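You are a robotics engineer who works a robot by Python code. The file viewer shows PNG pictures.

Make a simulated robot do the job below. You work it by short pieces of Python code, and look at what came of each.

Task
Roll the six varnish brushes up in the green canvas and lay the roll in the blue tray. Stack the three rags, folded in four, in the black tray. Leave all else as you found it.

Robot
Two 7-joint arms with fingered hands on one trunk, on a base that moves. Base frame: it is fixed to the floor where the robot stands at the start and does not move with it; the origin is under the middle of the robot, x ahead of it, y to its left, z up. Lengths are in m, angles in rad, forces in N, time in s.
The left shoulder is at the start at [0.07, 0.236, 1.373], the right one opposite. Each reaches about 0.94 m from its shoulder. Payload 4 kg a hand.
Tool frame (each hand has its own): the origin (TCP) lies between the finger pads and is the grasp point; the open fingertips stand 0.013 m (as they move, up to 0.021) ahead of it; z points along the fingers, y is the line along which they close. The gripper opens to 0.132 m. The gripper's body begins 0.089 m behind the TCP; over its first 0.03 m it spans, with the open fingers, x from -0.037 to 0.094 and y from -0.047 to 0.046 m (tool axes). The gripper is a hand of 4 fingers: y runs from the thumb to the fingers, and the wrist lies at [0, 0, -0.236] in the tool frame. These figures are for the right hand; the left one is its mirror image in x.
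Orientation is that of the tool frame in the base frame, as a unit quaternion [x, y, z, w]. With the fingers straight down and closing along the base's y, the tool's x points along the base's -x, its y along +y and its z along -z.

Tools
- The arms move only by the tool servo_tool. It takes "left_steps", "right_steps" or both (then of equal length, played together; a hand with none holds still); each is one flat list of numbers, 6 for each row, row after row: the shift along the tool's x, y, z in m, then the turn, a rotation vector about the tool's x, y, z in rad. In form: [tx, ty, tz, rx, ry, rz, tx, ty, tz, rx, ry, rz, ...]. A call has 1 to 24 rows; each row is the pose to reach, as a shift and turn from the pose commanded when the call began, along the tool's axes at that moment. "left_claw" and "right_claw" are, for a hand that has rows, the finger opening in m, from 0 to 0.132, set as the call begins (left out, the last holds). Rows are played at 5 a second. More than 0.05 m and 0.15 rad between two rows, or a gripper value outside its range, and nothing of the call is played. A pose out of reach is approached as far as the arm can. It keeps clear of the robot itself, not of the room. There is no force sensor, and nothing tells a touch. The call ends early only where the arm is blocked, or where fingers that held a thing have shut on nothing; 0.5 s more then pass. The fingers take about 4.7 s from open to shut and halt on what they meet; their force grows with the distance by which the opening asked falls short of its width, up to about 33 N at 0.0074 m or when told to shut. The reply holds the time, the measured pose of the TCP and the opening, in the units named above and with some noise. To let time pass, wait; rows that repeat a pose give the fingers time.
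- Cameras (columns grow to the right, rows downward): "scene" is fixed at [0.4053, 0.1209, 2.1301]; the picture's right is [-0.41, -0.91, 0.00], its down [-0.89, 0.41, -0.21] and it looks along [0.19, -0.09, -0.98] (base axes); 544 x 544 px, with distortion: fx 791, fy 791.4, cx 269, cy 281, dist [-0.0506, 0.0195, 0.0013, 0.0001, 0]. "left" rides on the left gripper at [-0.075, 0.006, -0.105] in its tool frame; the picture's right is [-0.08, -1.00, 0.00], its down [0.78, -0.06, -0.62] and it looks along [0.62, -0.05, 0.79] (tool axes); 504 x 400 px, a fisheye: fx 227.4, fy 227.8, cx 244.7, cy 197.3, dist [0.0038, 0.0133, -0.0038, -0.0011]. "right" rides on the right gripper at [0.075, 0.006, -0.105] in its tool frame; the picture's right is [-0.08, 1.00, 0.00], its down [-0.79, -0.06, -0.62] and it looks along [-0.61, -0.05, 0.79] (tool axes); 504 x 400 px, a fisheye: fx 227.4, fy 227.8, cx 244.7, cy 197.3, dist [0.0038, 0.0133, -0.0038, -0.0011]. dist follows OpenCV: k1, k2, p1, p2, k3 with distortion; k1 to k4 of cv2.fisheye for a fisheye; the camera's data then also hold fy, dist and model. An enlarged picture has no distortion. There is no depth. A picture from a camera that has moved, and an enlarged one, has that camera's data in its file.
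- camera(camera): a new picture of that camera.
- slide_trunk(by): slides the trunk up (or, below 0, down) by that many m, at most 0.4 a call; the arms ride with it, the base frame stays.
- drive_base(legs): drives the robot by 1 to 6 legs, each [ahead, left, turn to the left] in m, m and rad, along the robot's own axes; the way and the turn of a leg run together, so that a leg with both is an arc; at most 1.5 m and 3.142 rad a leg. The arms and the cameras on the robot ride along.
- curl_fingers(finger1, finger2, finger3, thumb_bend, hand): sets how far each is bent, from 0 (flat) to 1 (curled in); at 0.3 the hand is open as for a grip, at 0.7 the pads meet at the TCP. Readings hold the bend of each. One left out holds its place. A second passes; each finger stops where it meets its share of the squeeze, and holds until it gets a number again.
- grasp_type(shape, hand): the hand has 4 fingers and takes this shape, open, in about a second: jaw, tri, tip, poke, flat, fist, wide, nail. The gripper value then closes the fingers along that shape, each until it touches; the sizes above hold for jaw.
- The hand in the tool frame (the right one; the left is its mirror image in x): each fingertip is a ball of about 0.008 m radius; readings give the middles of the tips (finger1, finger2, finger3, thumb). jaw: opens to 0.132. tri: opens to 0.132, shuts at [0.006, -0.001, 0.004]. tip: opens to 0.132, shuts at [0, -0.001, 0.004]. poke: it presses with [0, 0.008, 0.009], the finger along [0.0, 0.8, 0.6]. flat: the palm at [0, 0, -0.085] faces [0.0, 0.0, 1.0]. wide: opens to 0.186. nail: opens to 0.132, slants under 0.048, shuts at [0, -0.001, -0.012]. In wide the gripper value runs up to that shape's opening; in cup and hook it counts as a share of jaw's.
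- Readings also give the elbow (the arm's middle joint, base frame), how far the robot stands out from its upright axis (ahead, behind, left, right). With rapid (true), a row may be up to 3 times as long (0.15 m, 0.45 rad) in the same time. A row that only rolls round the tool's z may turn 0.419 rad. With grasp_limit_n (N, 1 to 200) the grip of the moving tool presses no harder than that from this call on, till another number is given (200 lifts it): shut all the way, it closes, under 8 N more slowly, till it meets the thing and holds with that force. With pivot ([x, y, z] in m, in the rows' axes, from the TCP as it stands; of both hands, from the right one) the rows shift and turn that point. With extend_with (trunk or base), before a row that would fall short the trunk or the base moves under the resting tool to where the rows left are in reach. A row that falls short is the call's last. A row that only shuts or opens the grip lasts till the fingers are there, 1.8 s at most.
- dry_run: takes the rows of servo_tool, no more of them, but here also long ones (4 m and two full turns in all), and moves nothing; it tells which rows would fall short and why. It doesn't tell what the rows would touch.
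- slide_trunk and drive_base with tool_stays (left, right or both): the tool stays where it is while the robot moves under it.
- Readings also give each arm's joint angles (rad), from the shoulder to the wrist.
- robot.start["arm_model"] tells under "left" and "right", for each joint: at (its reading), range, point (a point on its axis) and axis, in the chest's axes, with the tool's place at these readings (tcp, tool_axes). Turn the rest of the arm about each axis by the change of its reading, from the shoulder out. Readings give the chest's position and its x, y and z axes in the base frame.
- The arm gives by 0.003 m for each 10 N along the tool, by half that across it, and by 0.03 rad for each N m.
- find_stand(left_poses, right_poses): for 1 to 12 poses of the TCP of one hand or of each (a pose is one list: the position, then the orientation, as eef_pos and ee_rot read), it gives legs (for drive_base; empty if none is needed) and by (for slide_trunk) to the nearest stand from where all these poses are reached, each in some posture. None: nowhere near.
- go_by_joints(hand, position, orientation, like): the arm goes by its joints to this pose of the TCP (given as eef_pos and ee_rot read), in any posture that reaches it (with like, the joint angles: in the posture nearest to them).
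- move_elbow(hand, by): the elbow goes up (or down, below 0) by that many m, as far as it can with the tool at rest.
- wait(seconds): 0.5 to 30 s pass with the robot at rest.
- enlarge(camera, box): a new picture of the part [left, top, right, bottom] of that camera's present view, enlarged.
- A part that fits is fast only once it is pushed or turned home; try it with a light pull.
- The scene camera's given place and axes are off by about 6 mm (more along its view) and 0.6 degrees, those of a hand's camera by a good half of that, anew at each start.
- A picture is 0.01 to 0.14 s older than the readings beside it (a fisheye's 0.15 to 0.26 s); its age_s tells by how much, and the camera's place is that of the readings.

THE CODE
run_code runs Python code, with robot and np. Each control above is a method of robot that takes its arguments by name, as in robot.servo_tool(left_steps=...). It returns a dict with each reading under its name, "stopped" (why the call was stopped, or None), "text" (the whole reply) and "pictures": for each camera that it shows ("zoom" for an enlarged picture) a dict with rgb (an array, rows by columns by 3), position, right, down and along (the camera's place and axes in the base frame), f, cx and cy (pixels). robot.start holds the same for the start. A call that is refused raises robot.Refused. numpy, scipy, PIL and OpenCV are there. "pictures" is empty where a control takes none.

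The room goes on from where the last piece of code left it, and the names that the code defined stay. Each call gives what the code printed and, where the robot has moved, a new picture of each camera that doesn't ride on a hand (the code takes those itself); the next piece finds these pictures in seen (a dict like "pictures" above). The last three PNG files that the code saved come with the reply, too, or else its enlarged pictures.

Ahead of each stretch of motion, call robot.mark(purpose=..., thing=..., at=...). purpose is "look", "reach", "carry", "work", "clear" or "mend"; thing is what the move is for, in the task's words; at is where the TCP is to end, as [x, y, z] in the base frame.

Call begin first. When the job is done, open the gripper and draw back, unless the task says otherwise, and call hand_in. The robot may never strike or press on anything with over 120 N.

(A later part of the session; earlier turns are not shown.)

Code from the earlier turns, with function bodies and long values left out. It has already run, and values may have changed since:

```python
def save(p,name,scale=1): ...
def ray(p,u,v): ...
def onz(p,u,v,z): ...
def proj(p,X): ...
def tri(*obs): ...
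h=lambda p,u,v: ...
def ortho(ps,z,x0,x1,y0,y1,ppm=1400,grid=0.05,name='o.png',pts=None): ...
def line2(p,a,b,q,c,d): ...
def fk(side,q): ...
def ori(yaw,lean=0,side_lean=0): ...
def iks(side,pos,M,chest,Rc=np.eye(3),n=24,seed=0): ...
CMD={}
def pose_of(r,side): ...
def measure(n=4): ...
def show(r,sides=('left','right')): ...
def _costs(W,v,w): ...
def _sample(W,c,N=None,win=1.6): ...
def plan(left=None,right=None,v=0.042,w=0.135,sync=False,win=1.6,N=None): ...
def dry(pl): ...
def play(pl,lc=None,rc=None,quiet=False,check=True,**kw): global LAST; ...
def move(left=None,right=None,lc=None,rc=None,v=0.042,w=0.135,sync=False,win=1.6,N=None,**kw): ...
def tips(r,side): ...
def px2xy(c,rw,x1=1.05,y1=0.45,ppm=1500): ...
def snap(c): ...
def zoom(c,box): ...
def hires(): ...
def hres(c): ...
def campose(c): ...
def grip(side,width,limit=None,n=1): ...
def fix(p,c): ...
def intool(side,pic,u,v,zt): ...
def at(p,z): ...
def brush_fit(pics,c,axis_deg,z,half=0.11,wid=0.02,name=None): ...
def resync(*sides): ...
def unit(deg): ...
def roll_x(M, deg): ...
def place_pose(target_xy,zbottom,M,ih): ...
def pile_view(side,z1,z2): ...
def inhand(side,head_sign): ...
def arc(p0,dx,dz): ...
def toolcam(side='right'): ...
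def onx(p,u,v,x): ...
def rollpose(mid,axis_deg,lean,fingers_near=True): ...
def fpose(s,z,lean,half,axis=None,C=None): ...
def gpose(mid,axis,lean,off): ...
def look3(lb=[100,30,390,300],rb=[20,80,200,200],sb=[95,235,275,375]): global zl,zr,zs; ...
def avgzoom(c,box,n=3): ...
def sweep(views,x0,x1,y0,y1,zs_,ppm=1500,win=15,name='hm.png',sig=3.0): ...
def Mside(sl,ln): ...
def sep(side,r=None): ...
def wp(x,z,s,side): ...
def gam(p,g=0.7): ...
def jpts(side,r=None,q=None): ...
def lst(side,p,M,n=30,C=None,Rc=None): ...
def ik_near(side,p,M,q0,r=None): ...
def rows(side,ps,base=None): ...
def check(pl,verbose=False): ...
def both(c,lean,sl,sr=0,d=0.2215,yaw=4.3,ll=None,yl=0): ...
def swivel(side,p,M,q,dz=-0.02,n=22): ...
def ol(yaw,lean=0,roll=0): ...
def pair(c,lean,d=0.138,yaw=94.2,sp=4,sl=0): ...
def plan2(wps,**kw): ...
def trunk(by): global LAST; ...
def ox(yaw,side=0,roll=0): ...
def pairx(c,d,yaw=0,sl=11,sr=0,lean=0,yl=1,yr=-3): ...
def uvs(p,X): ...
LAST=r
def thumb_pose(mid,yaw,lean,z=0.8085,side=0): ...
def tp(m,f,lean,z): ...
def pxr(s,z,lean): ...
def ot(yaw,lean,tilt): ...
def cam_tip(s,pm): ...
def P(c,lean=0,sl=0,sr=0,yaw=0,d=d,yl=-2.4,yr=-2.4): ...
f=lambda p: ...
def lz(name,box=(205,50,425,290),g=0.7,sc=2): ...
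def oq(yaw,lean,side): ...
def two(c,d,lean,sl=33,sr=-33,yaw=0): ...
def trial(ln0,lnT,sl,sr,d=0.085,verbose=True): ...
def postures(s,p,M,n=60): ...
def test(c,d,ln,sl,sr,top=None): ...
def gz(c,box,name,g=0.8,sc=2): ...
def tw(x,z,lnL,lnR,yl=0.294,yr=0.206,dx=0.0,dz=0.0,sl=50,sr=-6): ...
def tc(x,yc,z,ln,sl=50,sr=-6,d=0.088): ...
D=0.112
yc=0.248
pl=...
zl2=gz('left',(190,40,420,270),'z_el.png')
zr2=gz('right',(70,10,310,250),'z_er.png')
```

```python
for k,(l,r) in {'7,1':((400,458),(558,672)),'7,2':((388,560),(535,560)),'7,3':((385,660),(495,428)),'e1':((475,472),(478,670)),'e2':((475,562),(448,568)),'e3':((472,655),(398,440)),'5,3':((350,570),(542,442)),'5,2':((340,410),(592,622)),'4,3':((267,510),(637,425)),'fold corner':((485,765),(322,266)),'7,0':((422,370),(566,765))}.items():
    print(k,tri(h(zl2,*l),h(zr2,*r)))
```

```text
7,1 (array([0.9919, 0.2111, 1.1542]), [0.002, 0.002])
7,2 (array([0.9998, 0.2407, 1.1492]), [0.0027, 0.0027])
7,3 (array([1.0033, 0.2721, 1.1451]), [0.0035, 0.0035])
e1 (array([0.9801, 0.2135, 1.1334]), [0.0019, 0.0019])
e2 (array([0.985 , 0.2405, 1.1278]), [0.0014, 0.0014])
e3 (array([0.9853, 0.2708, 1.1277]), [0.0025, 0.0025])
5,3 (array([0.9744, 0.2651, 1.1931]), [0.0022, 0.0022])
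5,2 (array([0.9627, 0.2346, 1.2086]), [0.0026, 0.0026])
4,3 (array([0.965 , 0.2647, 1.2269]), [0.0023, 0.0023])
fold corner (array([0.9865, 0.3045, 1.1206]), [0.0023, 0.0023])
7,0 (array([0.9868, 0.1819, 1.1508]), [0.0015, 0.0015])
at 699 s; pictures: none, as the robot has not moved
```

```python
pl=plan2([(tc(0.945,yc,1.237,51,48,-5,D),0.012),(tc(0.916,yc,1.229,41,48,-5,D),0.012)])
print(len(pl['left']),check(pl))
play(pl)
print(sep('left'),sep('right'))
zl2=gz('left',(150,40,380,270),'z_fl.png'); zr2=gz('right',(110,10,350,250),'z_fr.png')
```

```text
7 {'left': (np.float64(0.0), np.float64(0.32), np.float64(0.53)), 'right': (np.float64(0.0), np.float64(0.31), np.float64(-0.12))}
t 700.8 stopped None
  left [0.9153, 0.3054, 1.2278] err mm [-0.7  1.4 -1.2] rot 0.008 w 0.0 elbow [0.4909, 0.5497, 1.3391] q [1.082, 0.606, -0.716, 1.119, -1.143, 0.155, 1.426]
  right [0.9172, 0.1925, 1.2281] err mm [ 1.2  0.5 -0.9] rot 0.002 w 0.0 elbow [0.541, -0.0548, 1.2531] q [0.859, -0.086, -0.503, 1.393, -0.63, -1.525, 1.196]
0.0181 0.0177
at 702 s; pictures: scene, z_fl.png, z_fr.png
```

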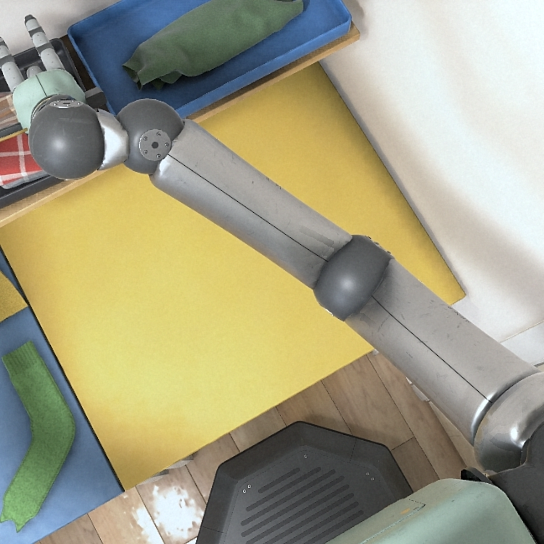

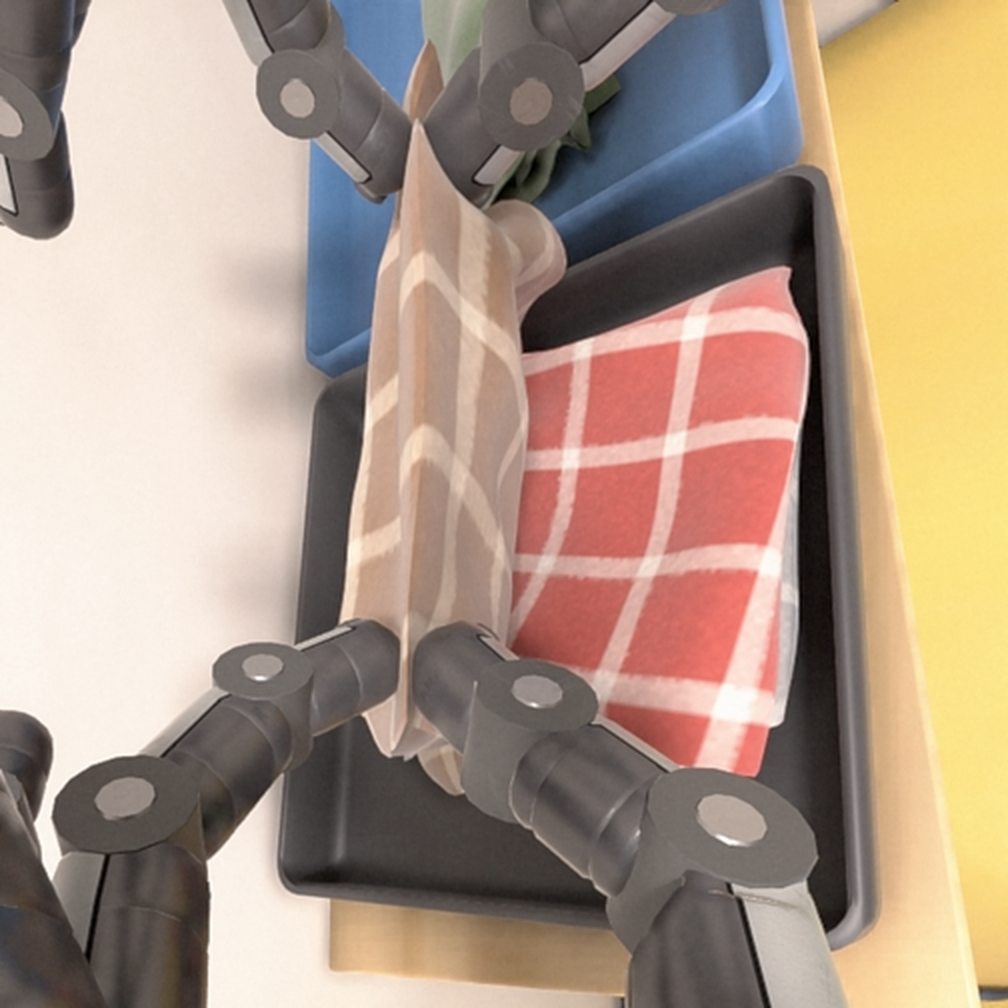

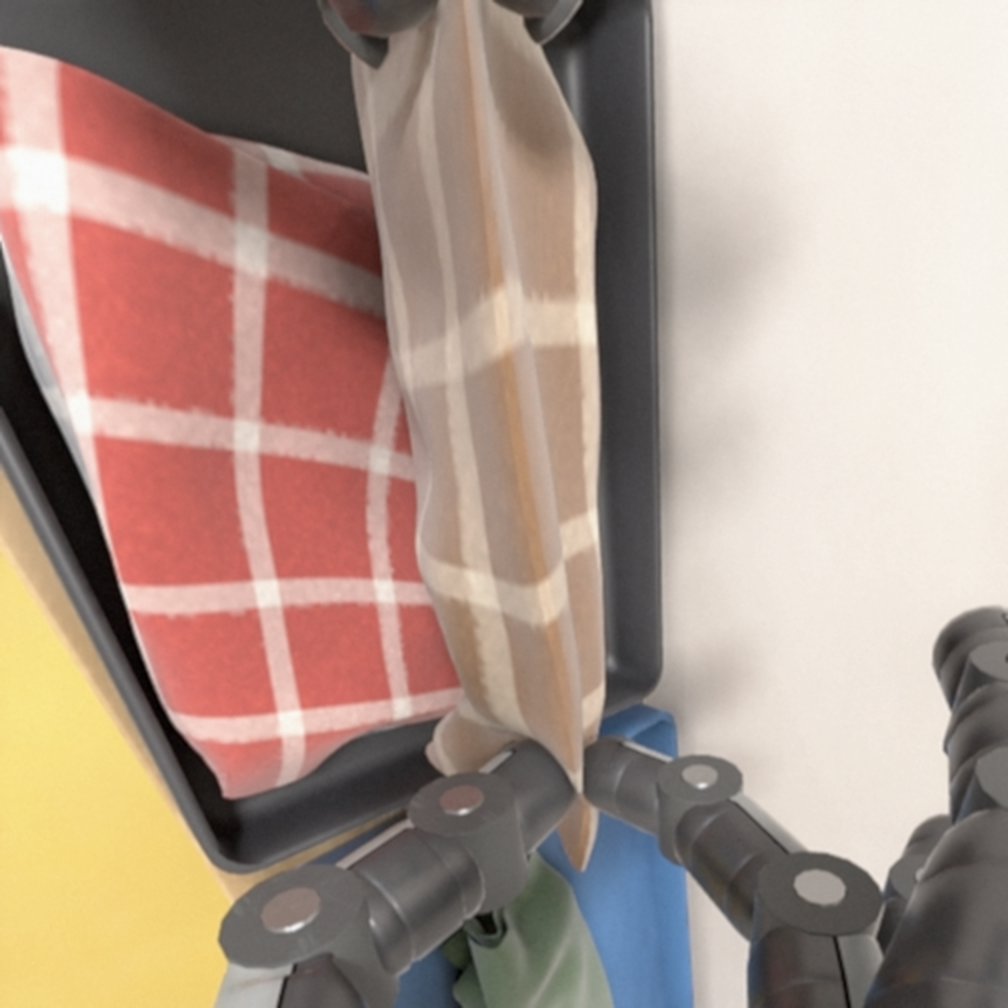

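```python
pl=plan2([(tc(0.900,yc,1.205,34,48,-5,D),0.010),(tc(0.894,yc,1.178,27,48,-5,D),0.008)])
print(len(pl['left']),check(pl))
play(pl)
print(sep('left'),sep('right'))
zl2=gz('left',(120,40,350,270),'z_gl.png'); zr2=gz('right',(140,10,380,250),'z_gr.png')
```

```text
8 {'left': (np.float64(0.0), np.float64(0.18), np.float64(0.53)), 'right': (np.float64(0.0), np.float64(0.18), np.float64(-0.05))}
t 703.5 stopped None
  left [0.8936, 0.3046, 1.1778] err mm [-0.4  0.6 -0.2] rot 0.005 w 0.0 elbow [0.5069, 0.5319, 1.347] q [1.134, 0.546, -0.791, 0.937, -1.281, 0.19, 1.478]
  right [0.8955, 0.1918, 1.1775] err mm [ 1.5 -0.2 -0.5] rot 0.004 w 0.0 elbow [0.5259, -0.0171, 1.249] q [0.819, -0.218, -0.305, 1.262, -0.663, -1.646, 1.086]
0.0166 0.0177
at 704 s; pictures: scene, z_gl.png, z_gr.png
```

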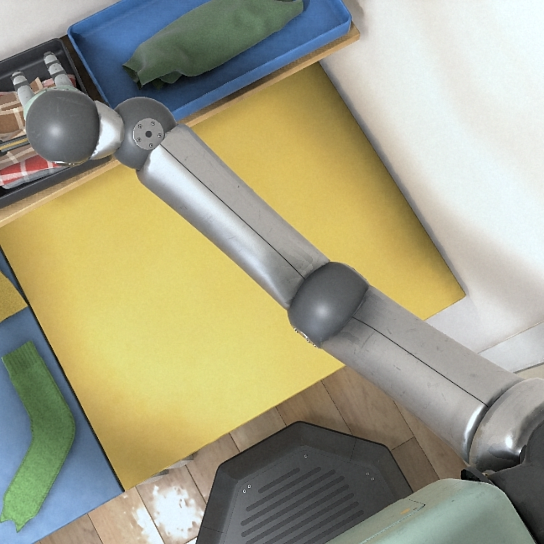

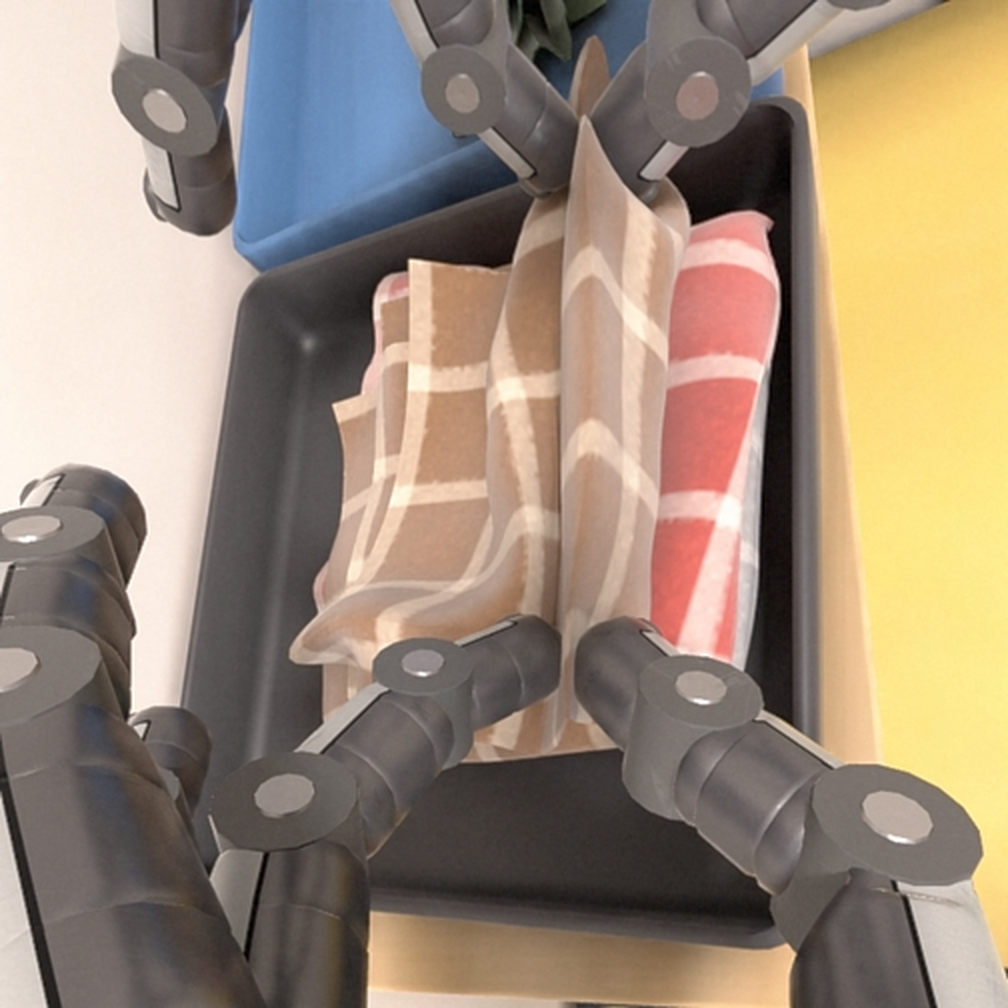

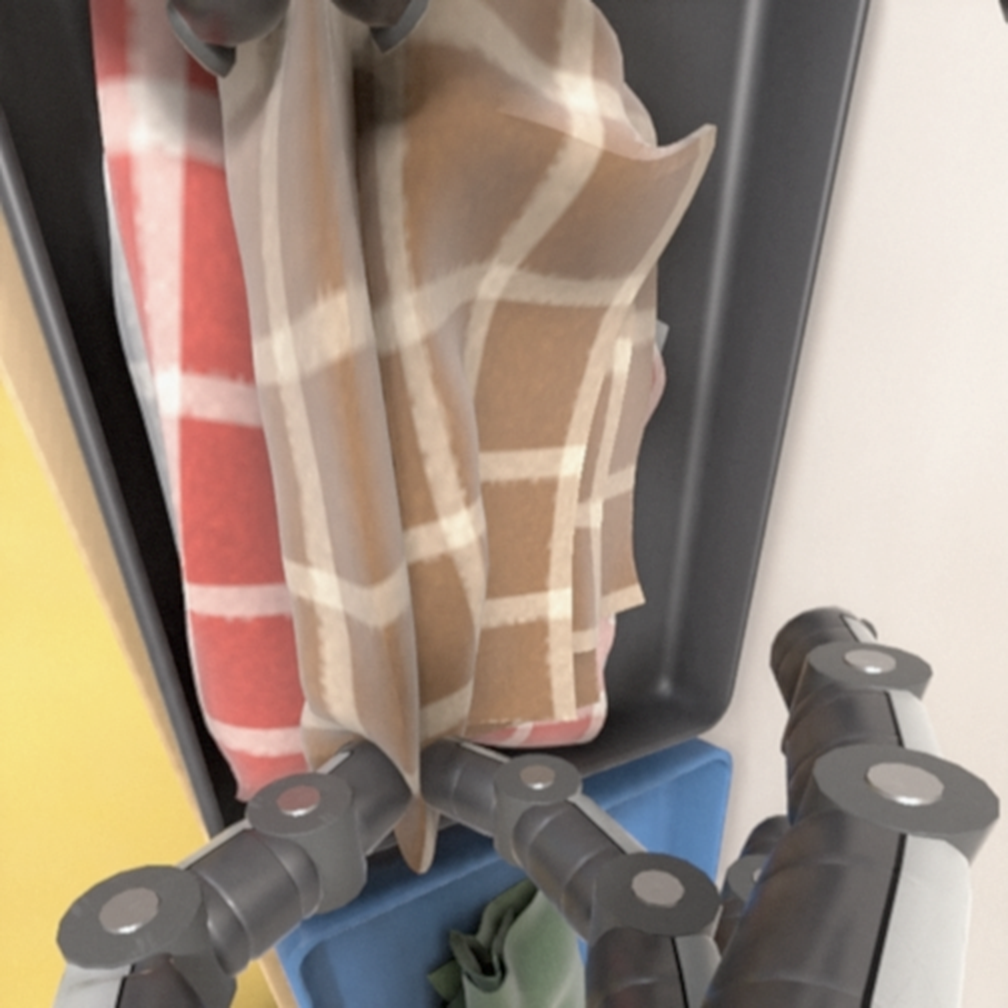

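```python
for k,(l,r) in {'top corner':((410,262),(575,720)),'2nd corner':((382,298),(597,680)),'3rd corner':((333,403),(645,603)),'top fold corner':((292,655),(712,125)),'0,1':((420,378),(560,605)),'0,2':((400,495),(572,460)),'2,2':((510,388),(455,530)),'2,3':((540,520),(400,318)),'1,3':((465,588),(492,283)),'4,2':((640,325),(315,588)),'4,3':((632,490),(280,360)),'1,4':((390,630),(580,100))}.items():
    print(k,tri(h(zl2,*l),h(zr2,*r)))
print([onz(zl2,u/2,v/2,1.158).round(3).tolist() for u,v in [(688,220),(665,380),(652,560)]])
```

```text
top corner (array([0.9578, 0.1825, 1.154 ]), [0.0004, 0.0004])
2nd corner (array([0.964 , 0.1929, 1.1555]), [0.001, 0.001])
3rd corner (array([0.999 , 0.2025, 1.1332]), [0.0002, 0.0002])
top fold corner (array([0.9691, 0.294 , 1.1672]), [0.0007, 0.0007])
0,1 (array([0.9566, 0.2123, 1.1467]), [0.0003, 0.0003])
0,2 (array([0.9605, 0.2445, 1.1446]), [0.0007, 0.0007])
2,2 (array([0.9157, 0.2378, 1.168 ]), [0.001, 0.001])
2,3 (array([0.9067, 0.2695, 1.1686]), [0.0005, 0.0005])
1,3 (array([0.9335, 0.2757, 1.1525]), [0.0003, 0.0003])
4,2 (array([0.8855, 0.2331, 1.1719]), [0.0009, 0.0009])
4,3 (array([0.8873, 0.2652, 1.1673]), [0.001, 0.001])
1,4 (array([0.9352, 0.2927, 1.1754]), [0.001, 0.001])
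[[0.881, 0.199, 1.158], [0.885, 0.236, 1.158], [0.887, 0.276, 1.158]]
at 704 s; pictures: none, as the robot has not moved
```

```python
seq=[(0.915,1.215,36,0.014),(0.945,1.243,50,0.014),(0.964,1.246,57,0.012),(0.962,1.224,54,0.010),(0.925,1.197,40,0.012),(0.897,1.177,28,0.010)]
pl=plan2([(tc(x,yc,z,ln,48,-5,D),v) for x,z,ln,v in seq])
print(len(pl['left']),check(pl))
robot.mark(purpose='work',thing='brown rag',at=[0.897,0.304,1.177])
play(pl)
print(sep('left'),sep('right'))
zl2=gz('left',(120,40,350,270),'z_hl.png'); zr2=gz('right',(140,10,380,250),'z_hr.png')
```

```text
19 {'left': (np.float64(0.0), np.float64(0.19), np.float64(0.53)), 'right': (np.float64(0.0), np.float64(0.19), np.float64(-0.11))}
t 708.6 stopped None
  left [0.8968, 0.3054, 1.1771] err mm [-0.2  1.4  0.1] rot 0.003 w 0.0 elbow [0.507, 0.5331, 1.3489] q [1.14, 0.552, -0.817, 0.935, -1.255, 0.209, 1.471]
  right [0.898, 0.1922, 1.1762] err mm [ 1.   0.2 -0.8] rot 0.006 w 0.0 elbow [0.528, -0.0199, 1.25] q [0.822, -0.206, -0.312, 1.257, -0.71, -1.621, 1.138]
0.0173 0.0177
at 710 s; pictures: scene, z_hl.png, z_hr.png
```

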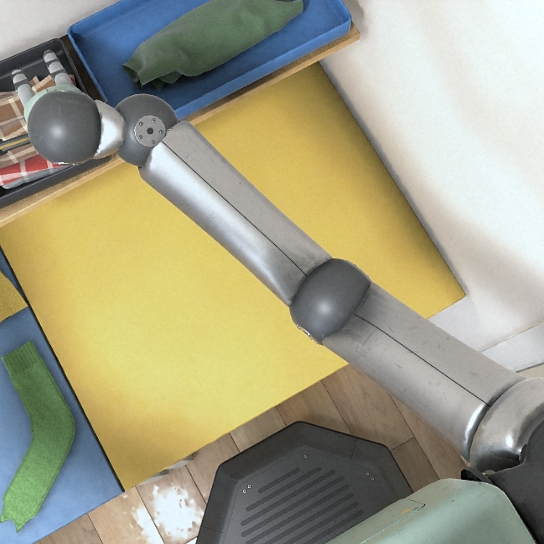

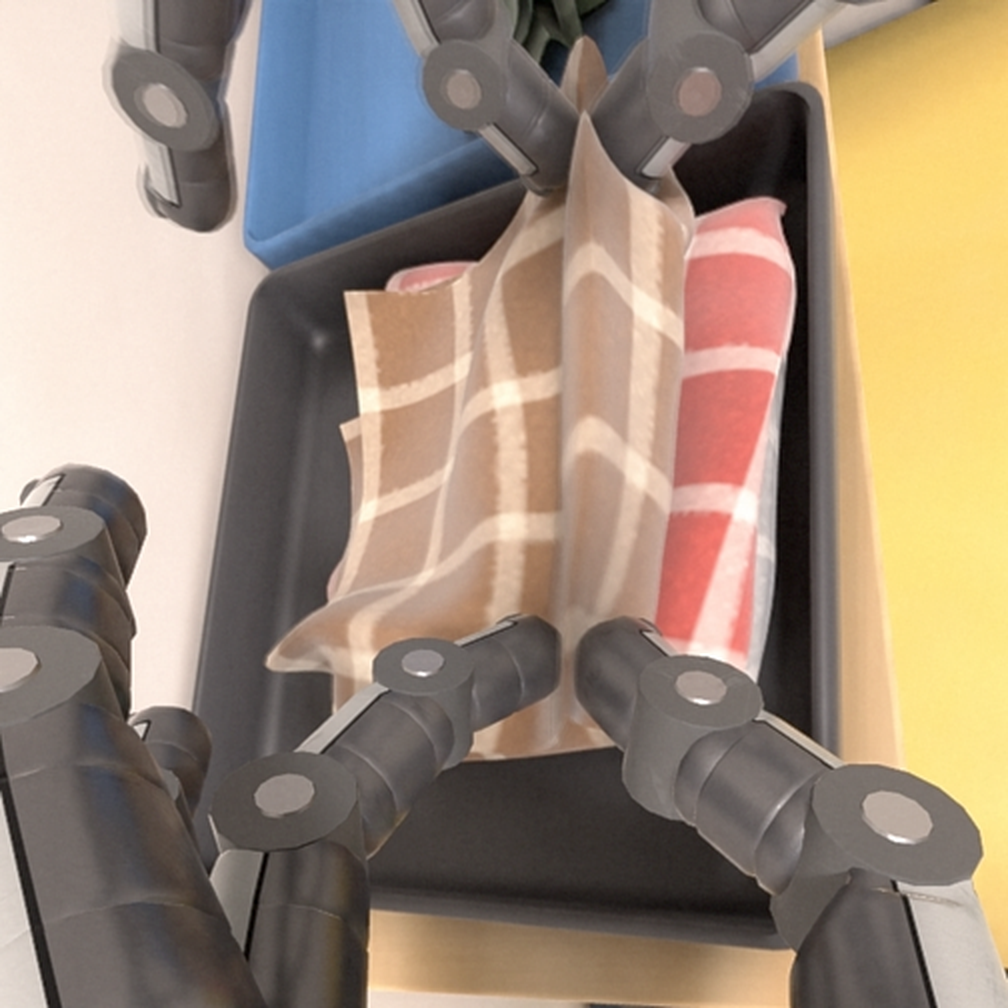

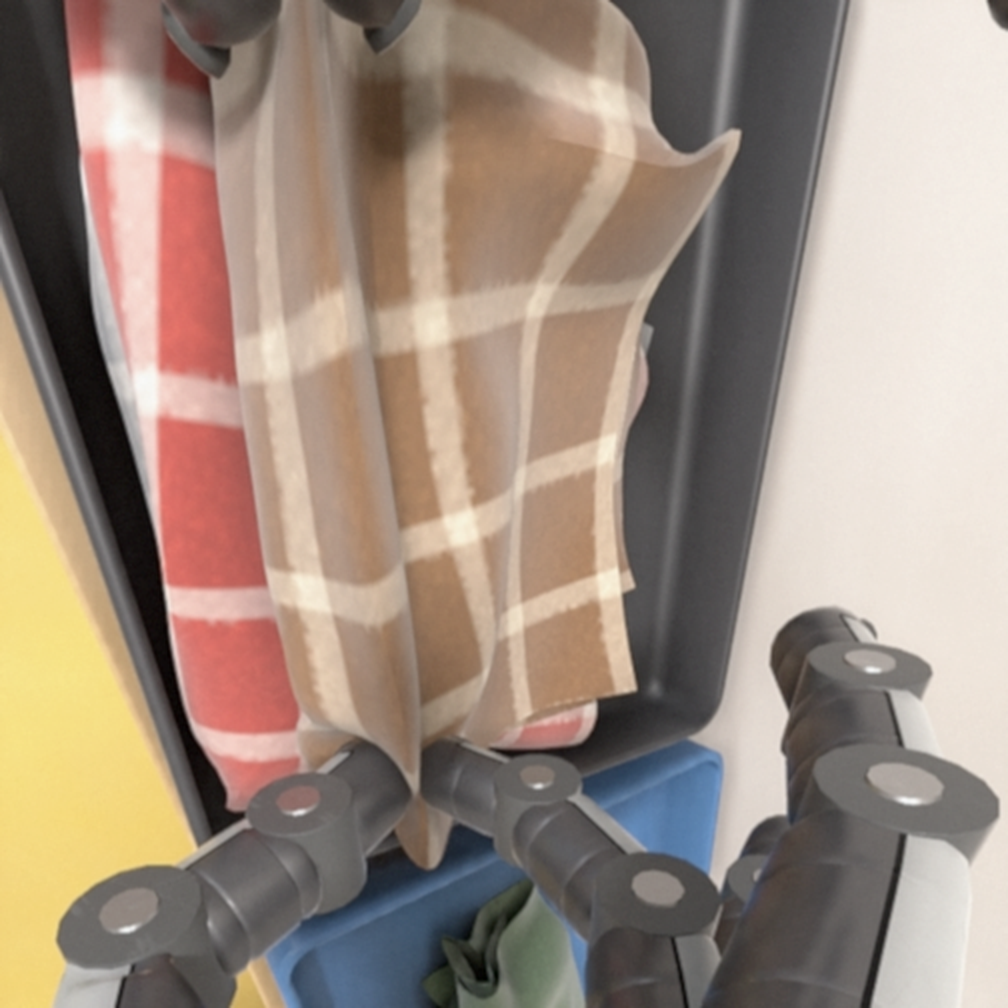

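```python
for k,(l,r) in {'top corner':((345,293),(637,692)),'3rd corner':((340,425),(636,590)),'top fold corner':((268,660),(738,130)),'2,2':((505,390),(462,527))}.items():
    print(k,tri(h(zl2,*l),h(zr2,*r)))
pl=plan2([(tc(0.884,yc,1.169,21,48,-5,D),0.006)])
print(check(pl)); play(pl)
zl2=gz('left',(120,40,350,270),'z_il.png'); zr2=gz('right',(140,10,380,250),'z_ir.png')
```

```text
top corner (array([0.9847, 0.1841, 1.1523]), [0.0002, 0.0002])
3rd corner (array([1.0078, 0.2039, 1.1244]), [0.0002, 0.0002])
top fold corner (array([0.9818, 0.2944, 1.1653]), [0.0008, 0.0008])
2,2 (array([0.9209, 0.2377, 1.1664]), [0.0007, 0.0007])
{'left': (np.float64(0.0), np.float64(0.13), np.float64(0.52)), 'right': (np.float64(0.0), np.float64(0.13), np.float64(-0.02))}
t 714.7 stopped None
  left [0.8831, 0.3043, 1.1691] err mm [-0.9  0.3  0.1] rot 0.005 w 0.0 elbow [0.5142, 0.531, 1.3659] q [1.211, 0.553, -0.96, 0.895, -1.276, 0.305, 1.571]
  right [0.8847, 0.1909, 1.169] err mm [ 0.7 -1.1  0. ] rot 0.003 w 0.0 elbow [0.5249, 0.0002, 1.2579] q [0.834, -0.276, -0.199, 1.194, -0.717, -1.721, 1.082]
at 716 s; pictures: scene, z_il.png, z_ir.png
```

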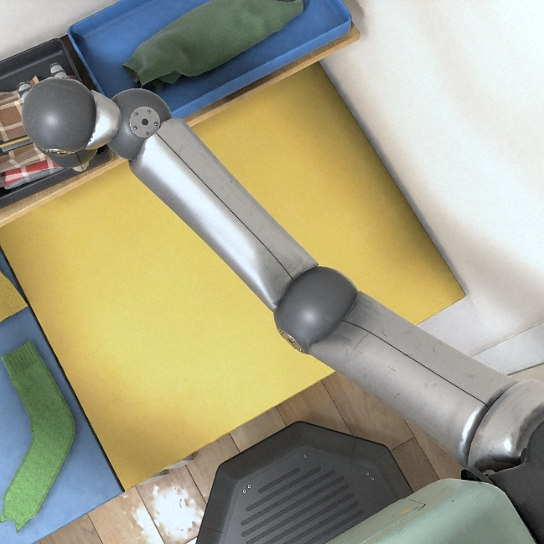

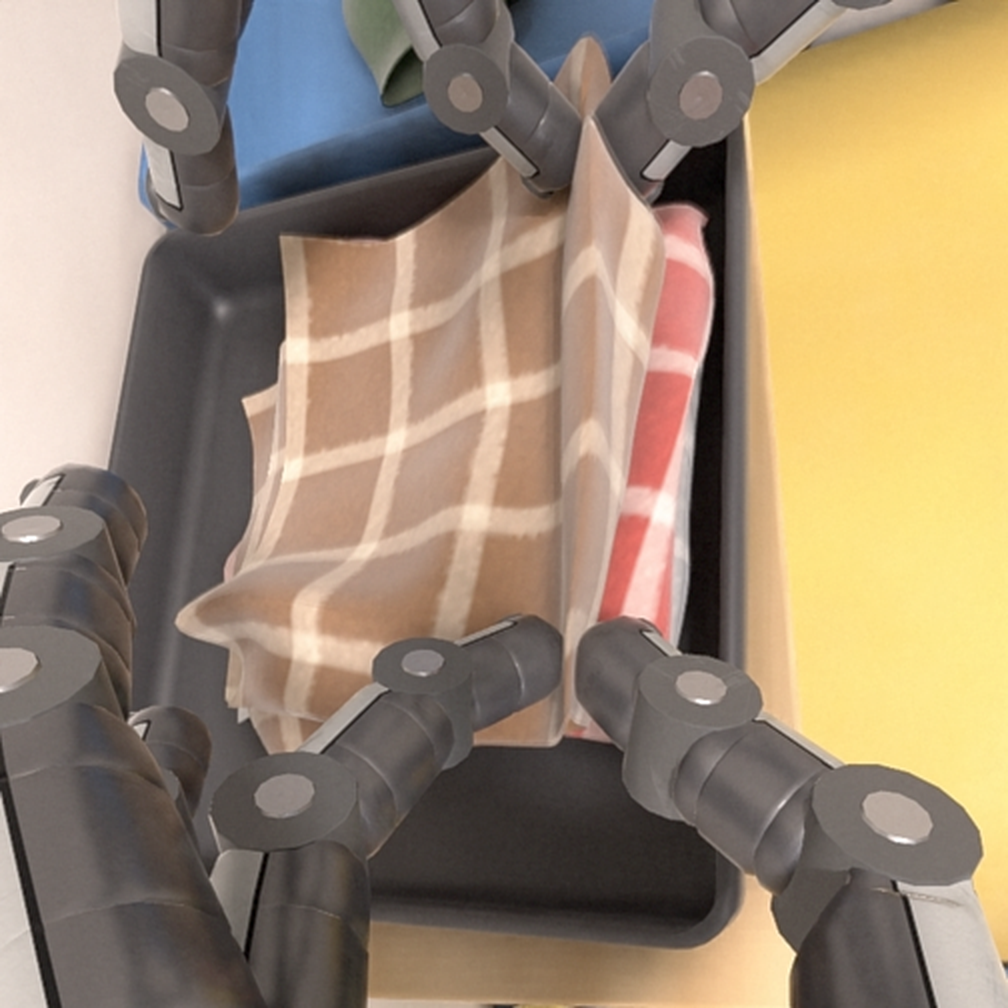

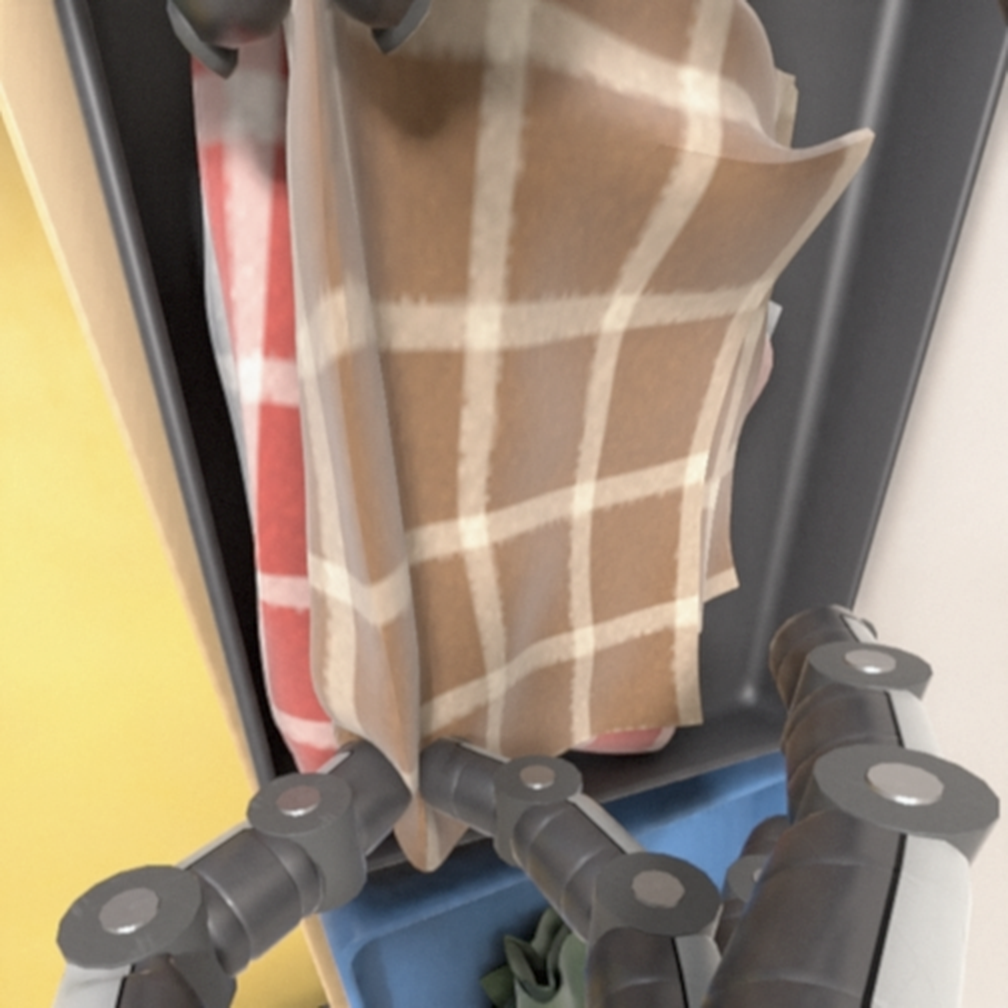

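```python
pL,ML=CMD['left']; pR,MR=CMD['right']
pl=plan(left=[(pL,None,0.01,2),(pL+[-0.006,0.010,0.022],None,0.010),((0.865,0.335,1.232),oq(0,30,48),0.02)],
        right=[(pR,None,0.01,2),(pR+[-0.007,-0.002,0.024],None,0.010),((0.86,0.175,1.24),oq(0,31,-5),0.02)],sync=True)
robot.mark(purpose='clear',thing='brown rag',at=[0.865,0.335,1.232])
play(pl,lc=0.032,rc=0.032)
Lq=snap('left'); Rq=snap('right')
zl2=gz('left',(160,60,310,210),'z_jl.png'); zr2=gz('right',(175,0,325,150),'z_jr.png')
```

```text
t 720.1 stopped None
  left [0.8635, 0.3349, 1.2319] err mm [-1.5 -0.1 -0.1] rot 0.009 w 0.0328 elbow [0.4701, 0.5881, 1.3688] q [1.166, 0.756, -0.883, 1.237, -1.203, 0.302, 1.669]
  right [0.8607, 0.1732, 1.2394] err mm [ 0.7 -1.8 -0.6] rot 0.004 w 0.0322 elbow [0.514, -0.0359, 1.227] q [0.754, -0.148, -0.497, 1.587, 0.051, -1.812, 0.527]
at 720 s; pictures: scene, z_jl.png, z_jr.png
```

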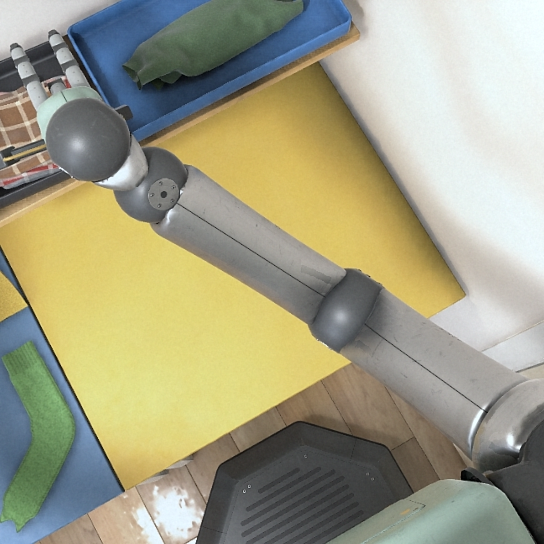

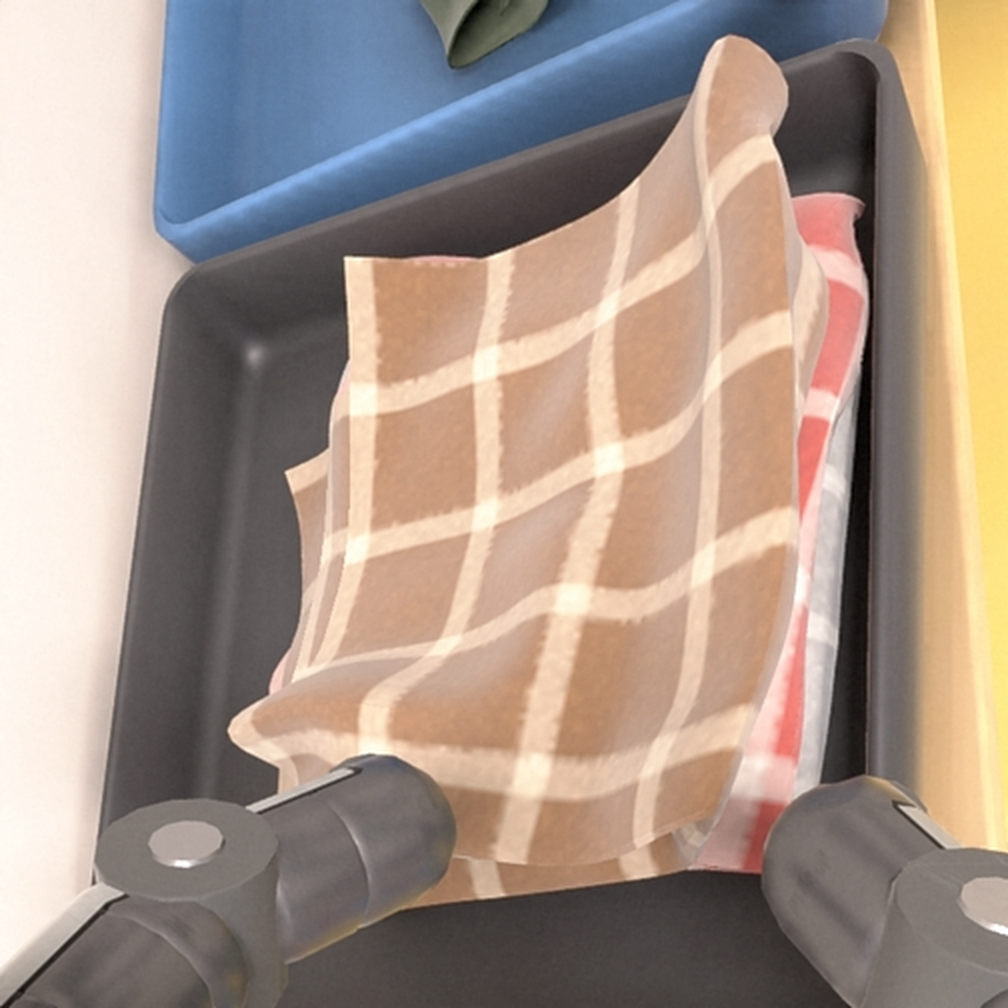

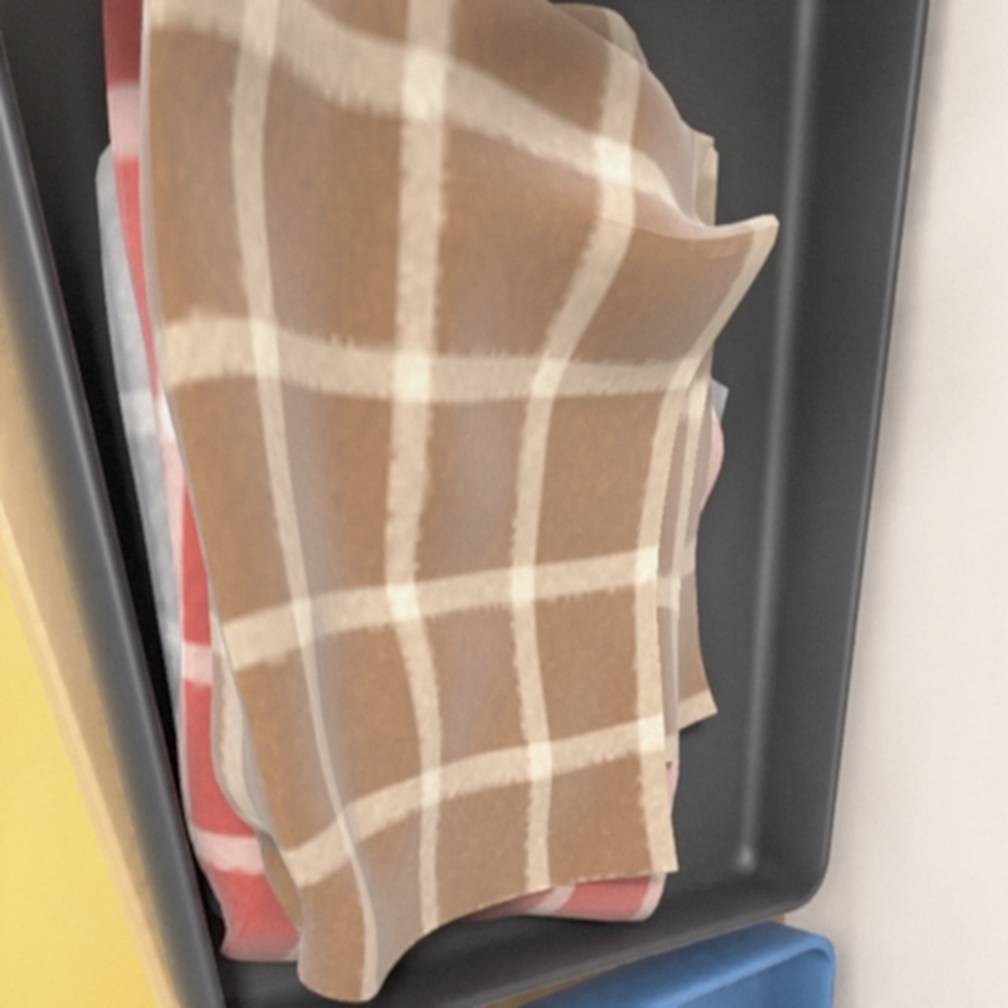

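```python
for k,(l,r) in {'top corner':((345,257),(678,870)),'3rd corner':((286,472),(717,712)),'fold peak':((230,730),(778,217)),'0,1':((363,398),(652,733)),'0,2':((357,545),(647,565)),'1,1':((487,363),(538,762)),'1,2':((486,515),(523,585)),'2,1':((607,310),(432,785)),'2,2':((610,460),(402,600)),'2,3':((572,600),(413,378)),'3,1':((708,205),(345,833)),'3,2':((712,375),(303,615)),'3,3':((703,570),(262,345)),'2,4':((532,775),(425,85)),'1,4':((372,735),(612,165)),'spine j1':((772,147),(292,872)),'spine j2':((790,325),(228,648)),'spine j3':((795,522),(168,355)),'spine end':((730,36),(345,1000))}.items():
    print(k,tri(h(zl2,*l),h(zr2,*r)))
ortho([zl2],1.155,0.83,1.07,0.13,0.37,ppm=3600,name='o_k.png');
```

```text
top corner (array([0.9757, 0.1738, 1.1507]), [0.0014, 0.0014])
3rd corner (array([1.011 , 0.2029, 1.123 ]), [0.0015, 0.0015])
fold peak (array([0.9807, 0.2862, 1.1644]), [0.0011, 0.0011])
0,1 (array([0.9727, 0.2041, 1.1435]), [0.0012, 0.0012])
0,2 (array([0.9732, 0.2369, 1.1399]), [0.0011, 0.0011])
1,1 (array([0.9425, 0.2019, 1.1413]), [0.001, 0.001])
1,2 (array([0.9414, 0.2354, 1.1392]), [0.0011, 0.0011])
2,1 (array([0.9116, 0.2025, 1.148 ]), [0.001, 0.001])
2,2 (array([0.9086, 0.235 , 1.1485]), [0.0009, 0.0009])
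2,3 (array([0.911 , 0.2659, 1.1555]), [0.0007, 0.0007])
3,1 (array([0.8847, 0.1999, 1.1636]), [0.0007, 0.0007])
3,2 (array([0.8816, 0.2346, 1.1657]), [0.0007, 0.0007])
3,3 (array([0.8824, 0.2684, 1.1634]), [0.0004, 0.0004])
2,4 (array([0.9159, 0.2988, 1.1573]), [0.0008, 0.0008])
1,4 (array([0.9458, 0.2907, 1.1639]), [0.0003, 0.0003])
spine j1 (array([0.8719, 0.196 , 1.1676]), [0.0006, 0.0006])
spine j2 (array([0.8671, 0.2313, 1.169 ]), [0.0005, 0.0005])
spine j3 (array([0.8654, 0.2661, 1.1698]), [0.0009, 0.0009])
spine end (array([0.88  , 0.1695, 1.1658]), [0.0003, 0.0003])
at 720 s; pictures: o_k.png
```

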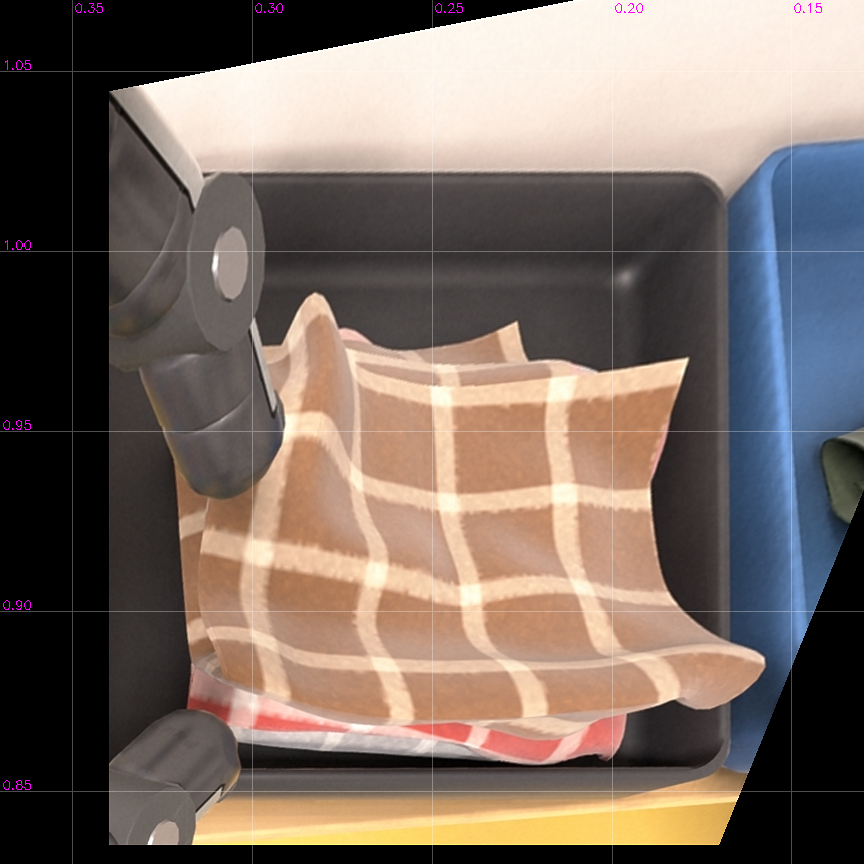

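```python
Ms=oq(0,27,-4)
s0=np.array([0.938,0.197,1.147]); s1=np.array([0.960,0.201,1.147])
plA=plan(left=[((0.83,0.385,1.255),oq(0,36,44),0.02)],right=[((0.915,0.19,1.20),Ms,0.025),(s0+[0,0,0.018],Ms,0.015),(s0,Ms,0.007)])
print(len(plA['right']),check(plA)); print(dry(plA))
print(robot.dry_run(right_steps=rows('right',[(s0+[0,0,0.03],Ms),(s0,Ms),(s1,Ms),(s1+[0,0,0.03],Ms)]),left_steps=rows('left',[plA['left'][-1]]*4))['text'])
```

```text
10 {'left': (np.float64(0.0), np.float64(0.26), np.float64(0.59)), 'right': (np.float64(0.0), np.float64(0.16), np.float64(-0.03))}
every row is in reach
left fingertips at the last pose, as now bent (base frame): [[0.898, 0.377, 1.335], [0.85, 0.381, 1.266], [0.916, 0.41, 1.309], [0.81, 0.383, 1.238]]
right fingertips at the last pose, as now bent (base frame): [[1.024, 0.218, 1.206], [0.963, 0.196, 1.154], [1.024, 0.172, 1.2], [0.918, 0.196, 1.132]]
every row is in reach
left fingertips at the last pose, as now bent (base frame): [[0.898, 0.377, 1.335], [0.85, 0.381, 1.266], [0.916, 0.41, 1.309], [0.81, 0.383, 1.238]]
right fingertips at the last pose, as now bent (base frame): [[1.046, 0.222, 1.236], [0.985, 0.2, 1.184], [1.046, 0.176, 1.229], [0.94, 0.2, 1.162]]
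at 720 s; pictures: scene
```

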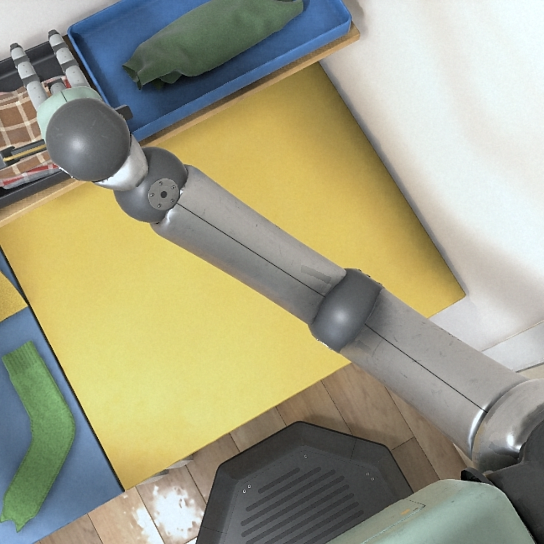

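```python
plA=plan(left=[((0.83,0.385,1.255),oq(0,36,44),0.02)],right=[((0.915,0.19,1.205),Ms,0.018),(s0+[0,0,0.018],Ms,0.012),(s0,Ms,0.007),(s1,Ms,0.006)])
print(len(plA['right']))
robot.mark(purpose='work',thing='brown rag',at=s1.tolist())
play(plA,rc=0.0)
print(tips(LAST,'right').round(3))
zl2=gz('left',(130,40,290,200),'z_kl.png'); zr2=gz('right',(130,20,350,240),'z_kr.png')
```

```text
16
t 724.5 stopped None
  left [0.8288, 0.3846, 1.2544] err mm [-1.2 -0.4 -0.6] rot 0.003 w 0.0328 elbow [0.4141, 0.633, 1.3701] q [1.063, 0.948, -0.778, 1.487, -1.152, 0.271, 1.693]
  right [0.9604, 0.1999, 1.1464] err mm [ 0.4 -1.1 -0.6] rot 0.003 w 0.0 elbow [0.5439, 0.0, 1.2851] q [0.942, -0.257, -0.393, 0.911, 0.042, -1.415, 0.489]
[[1.03  0.223 1.18 ]
 [0.968 0.2   1.144]
 [1.035 0.178 1.181]
 [0.957 0.201 1.141]]
at 725 s; pictures: scene, z_kl.png, z_kr.png
```

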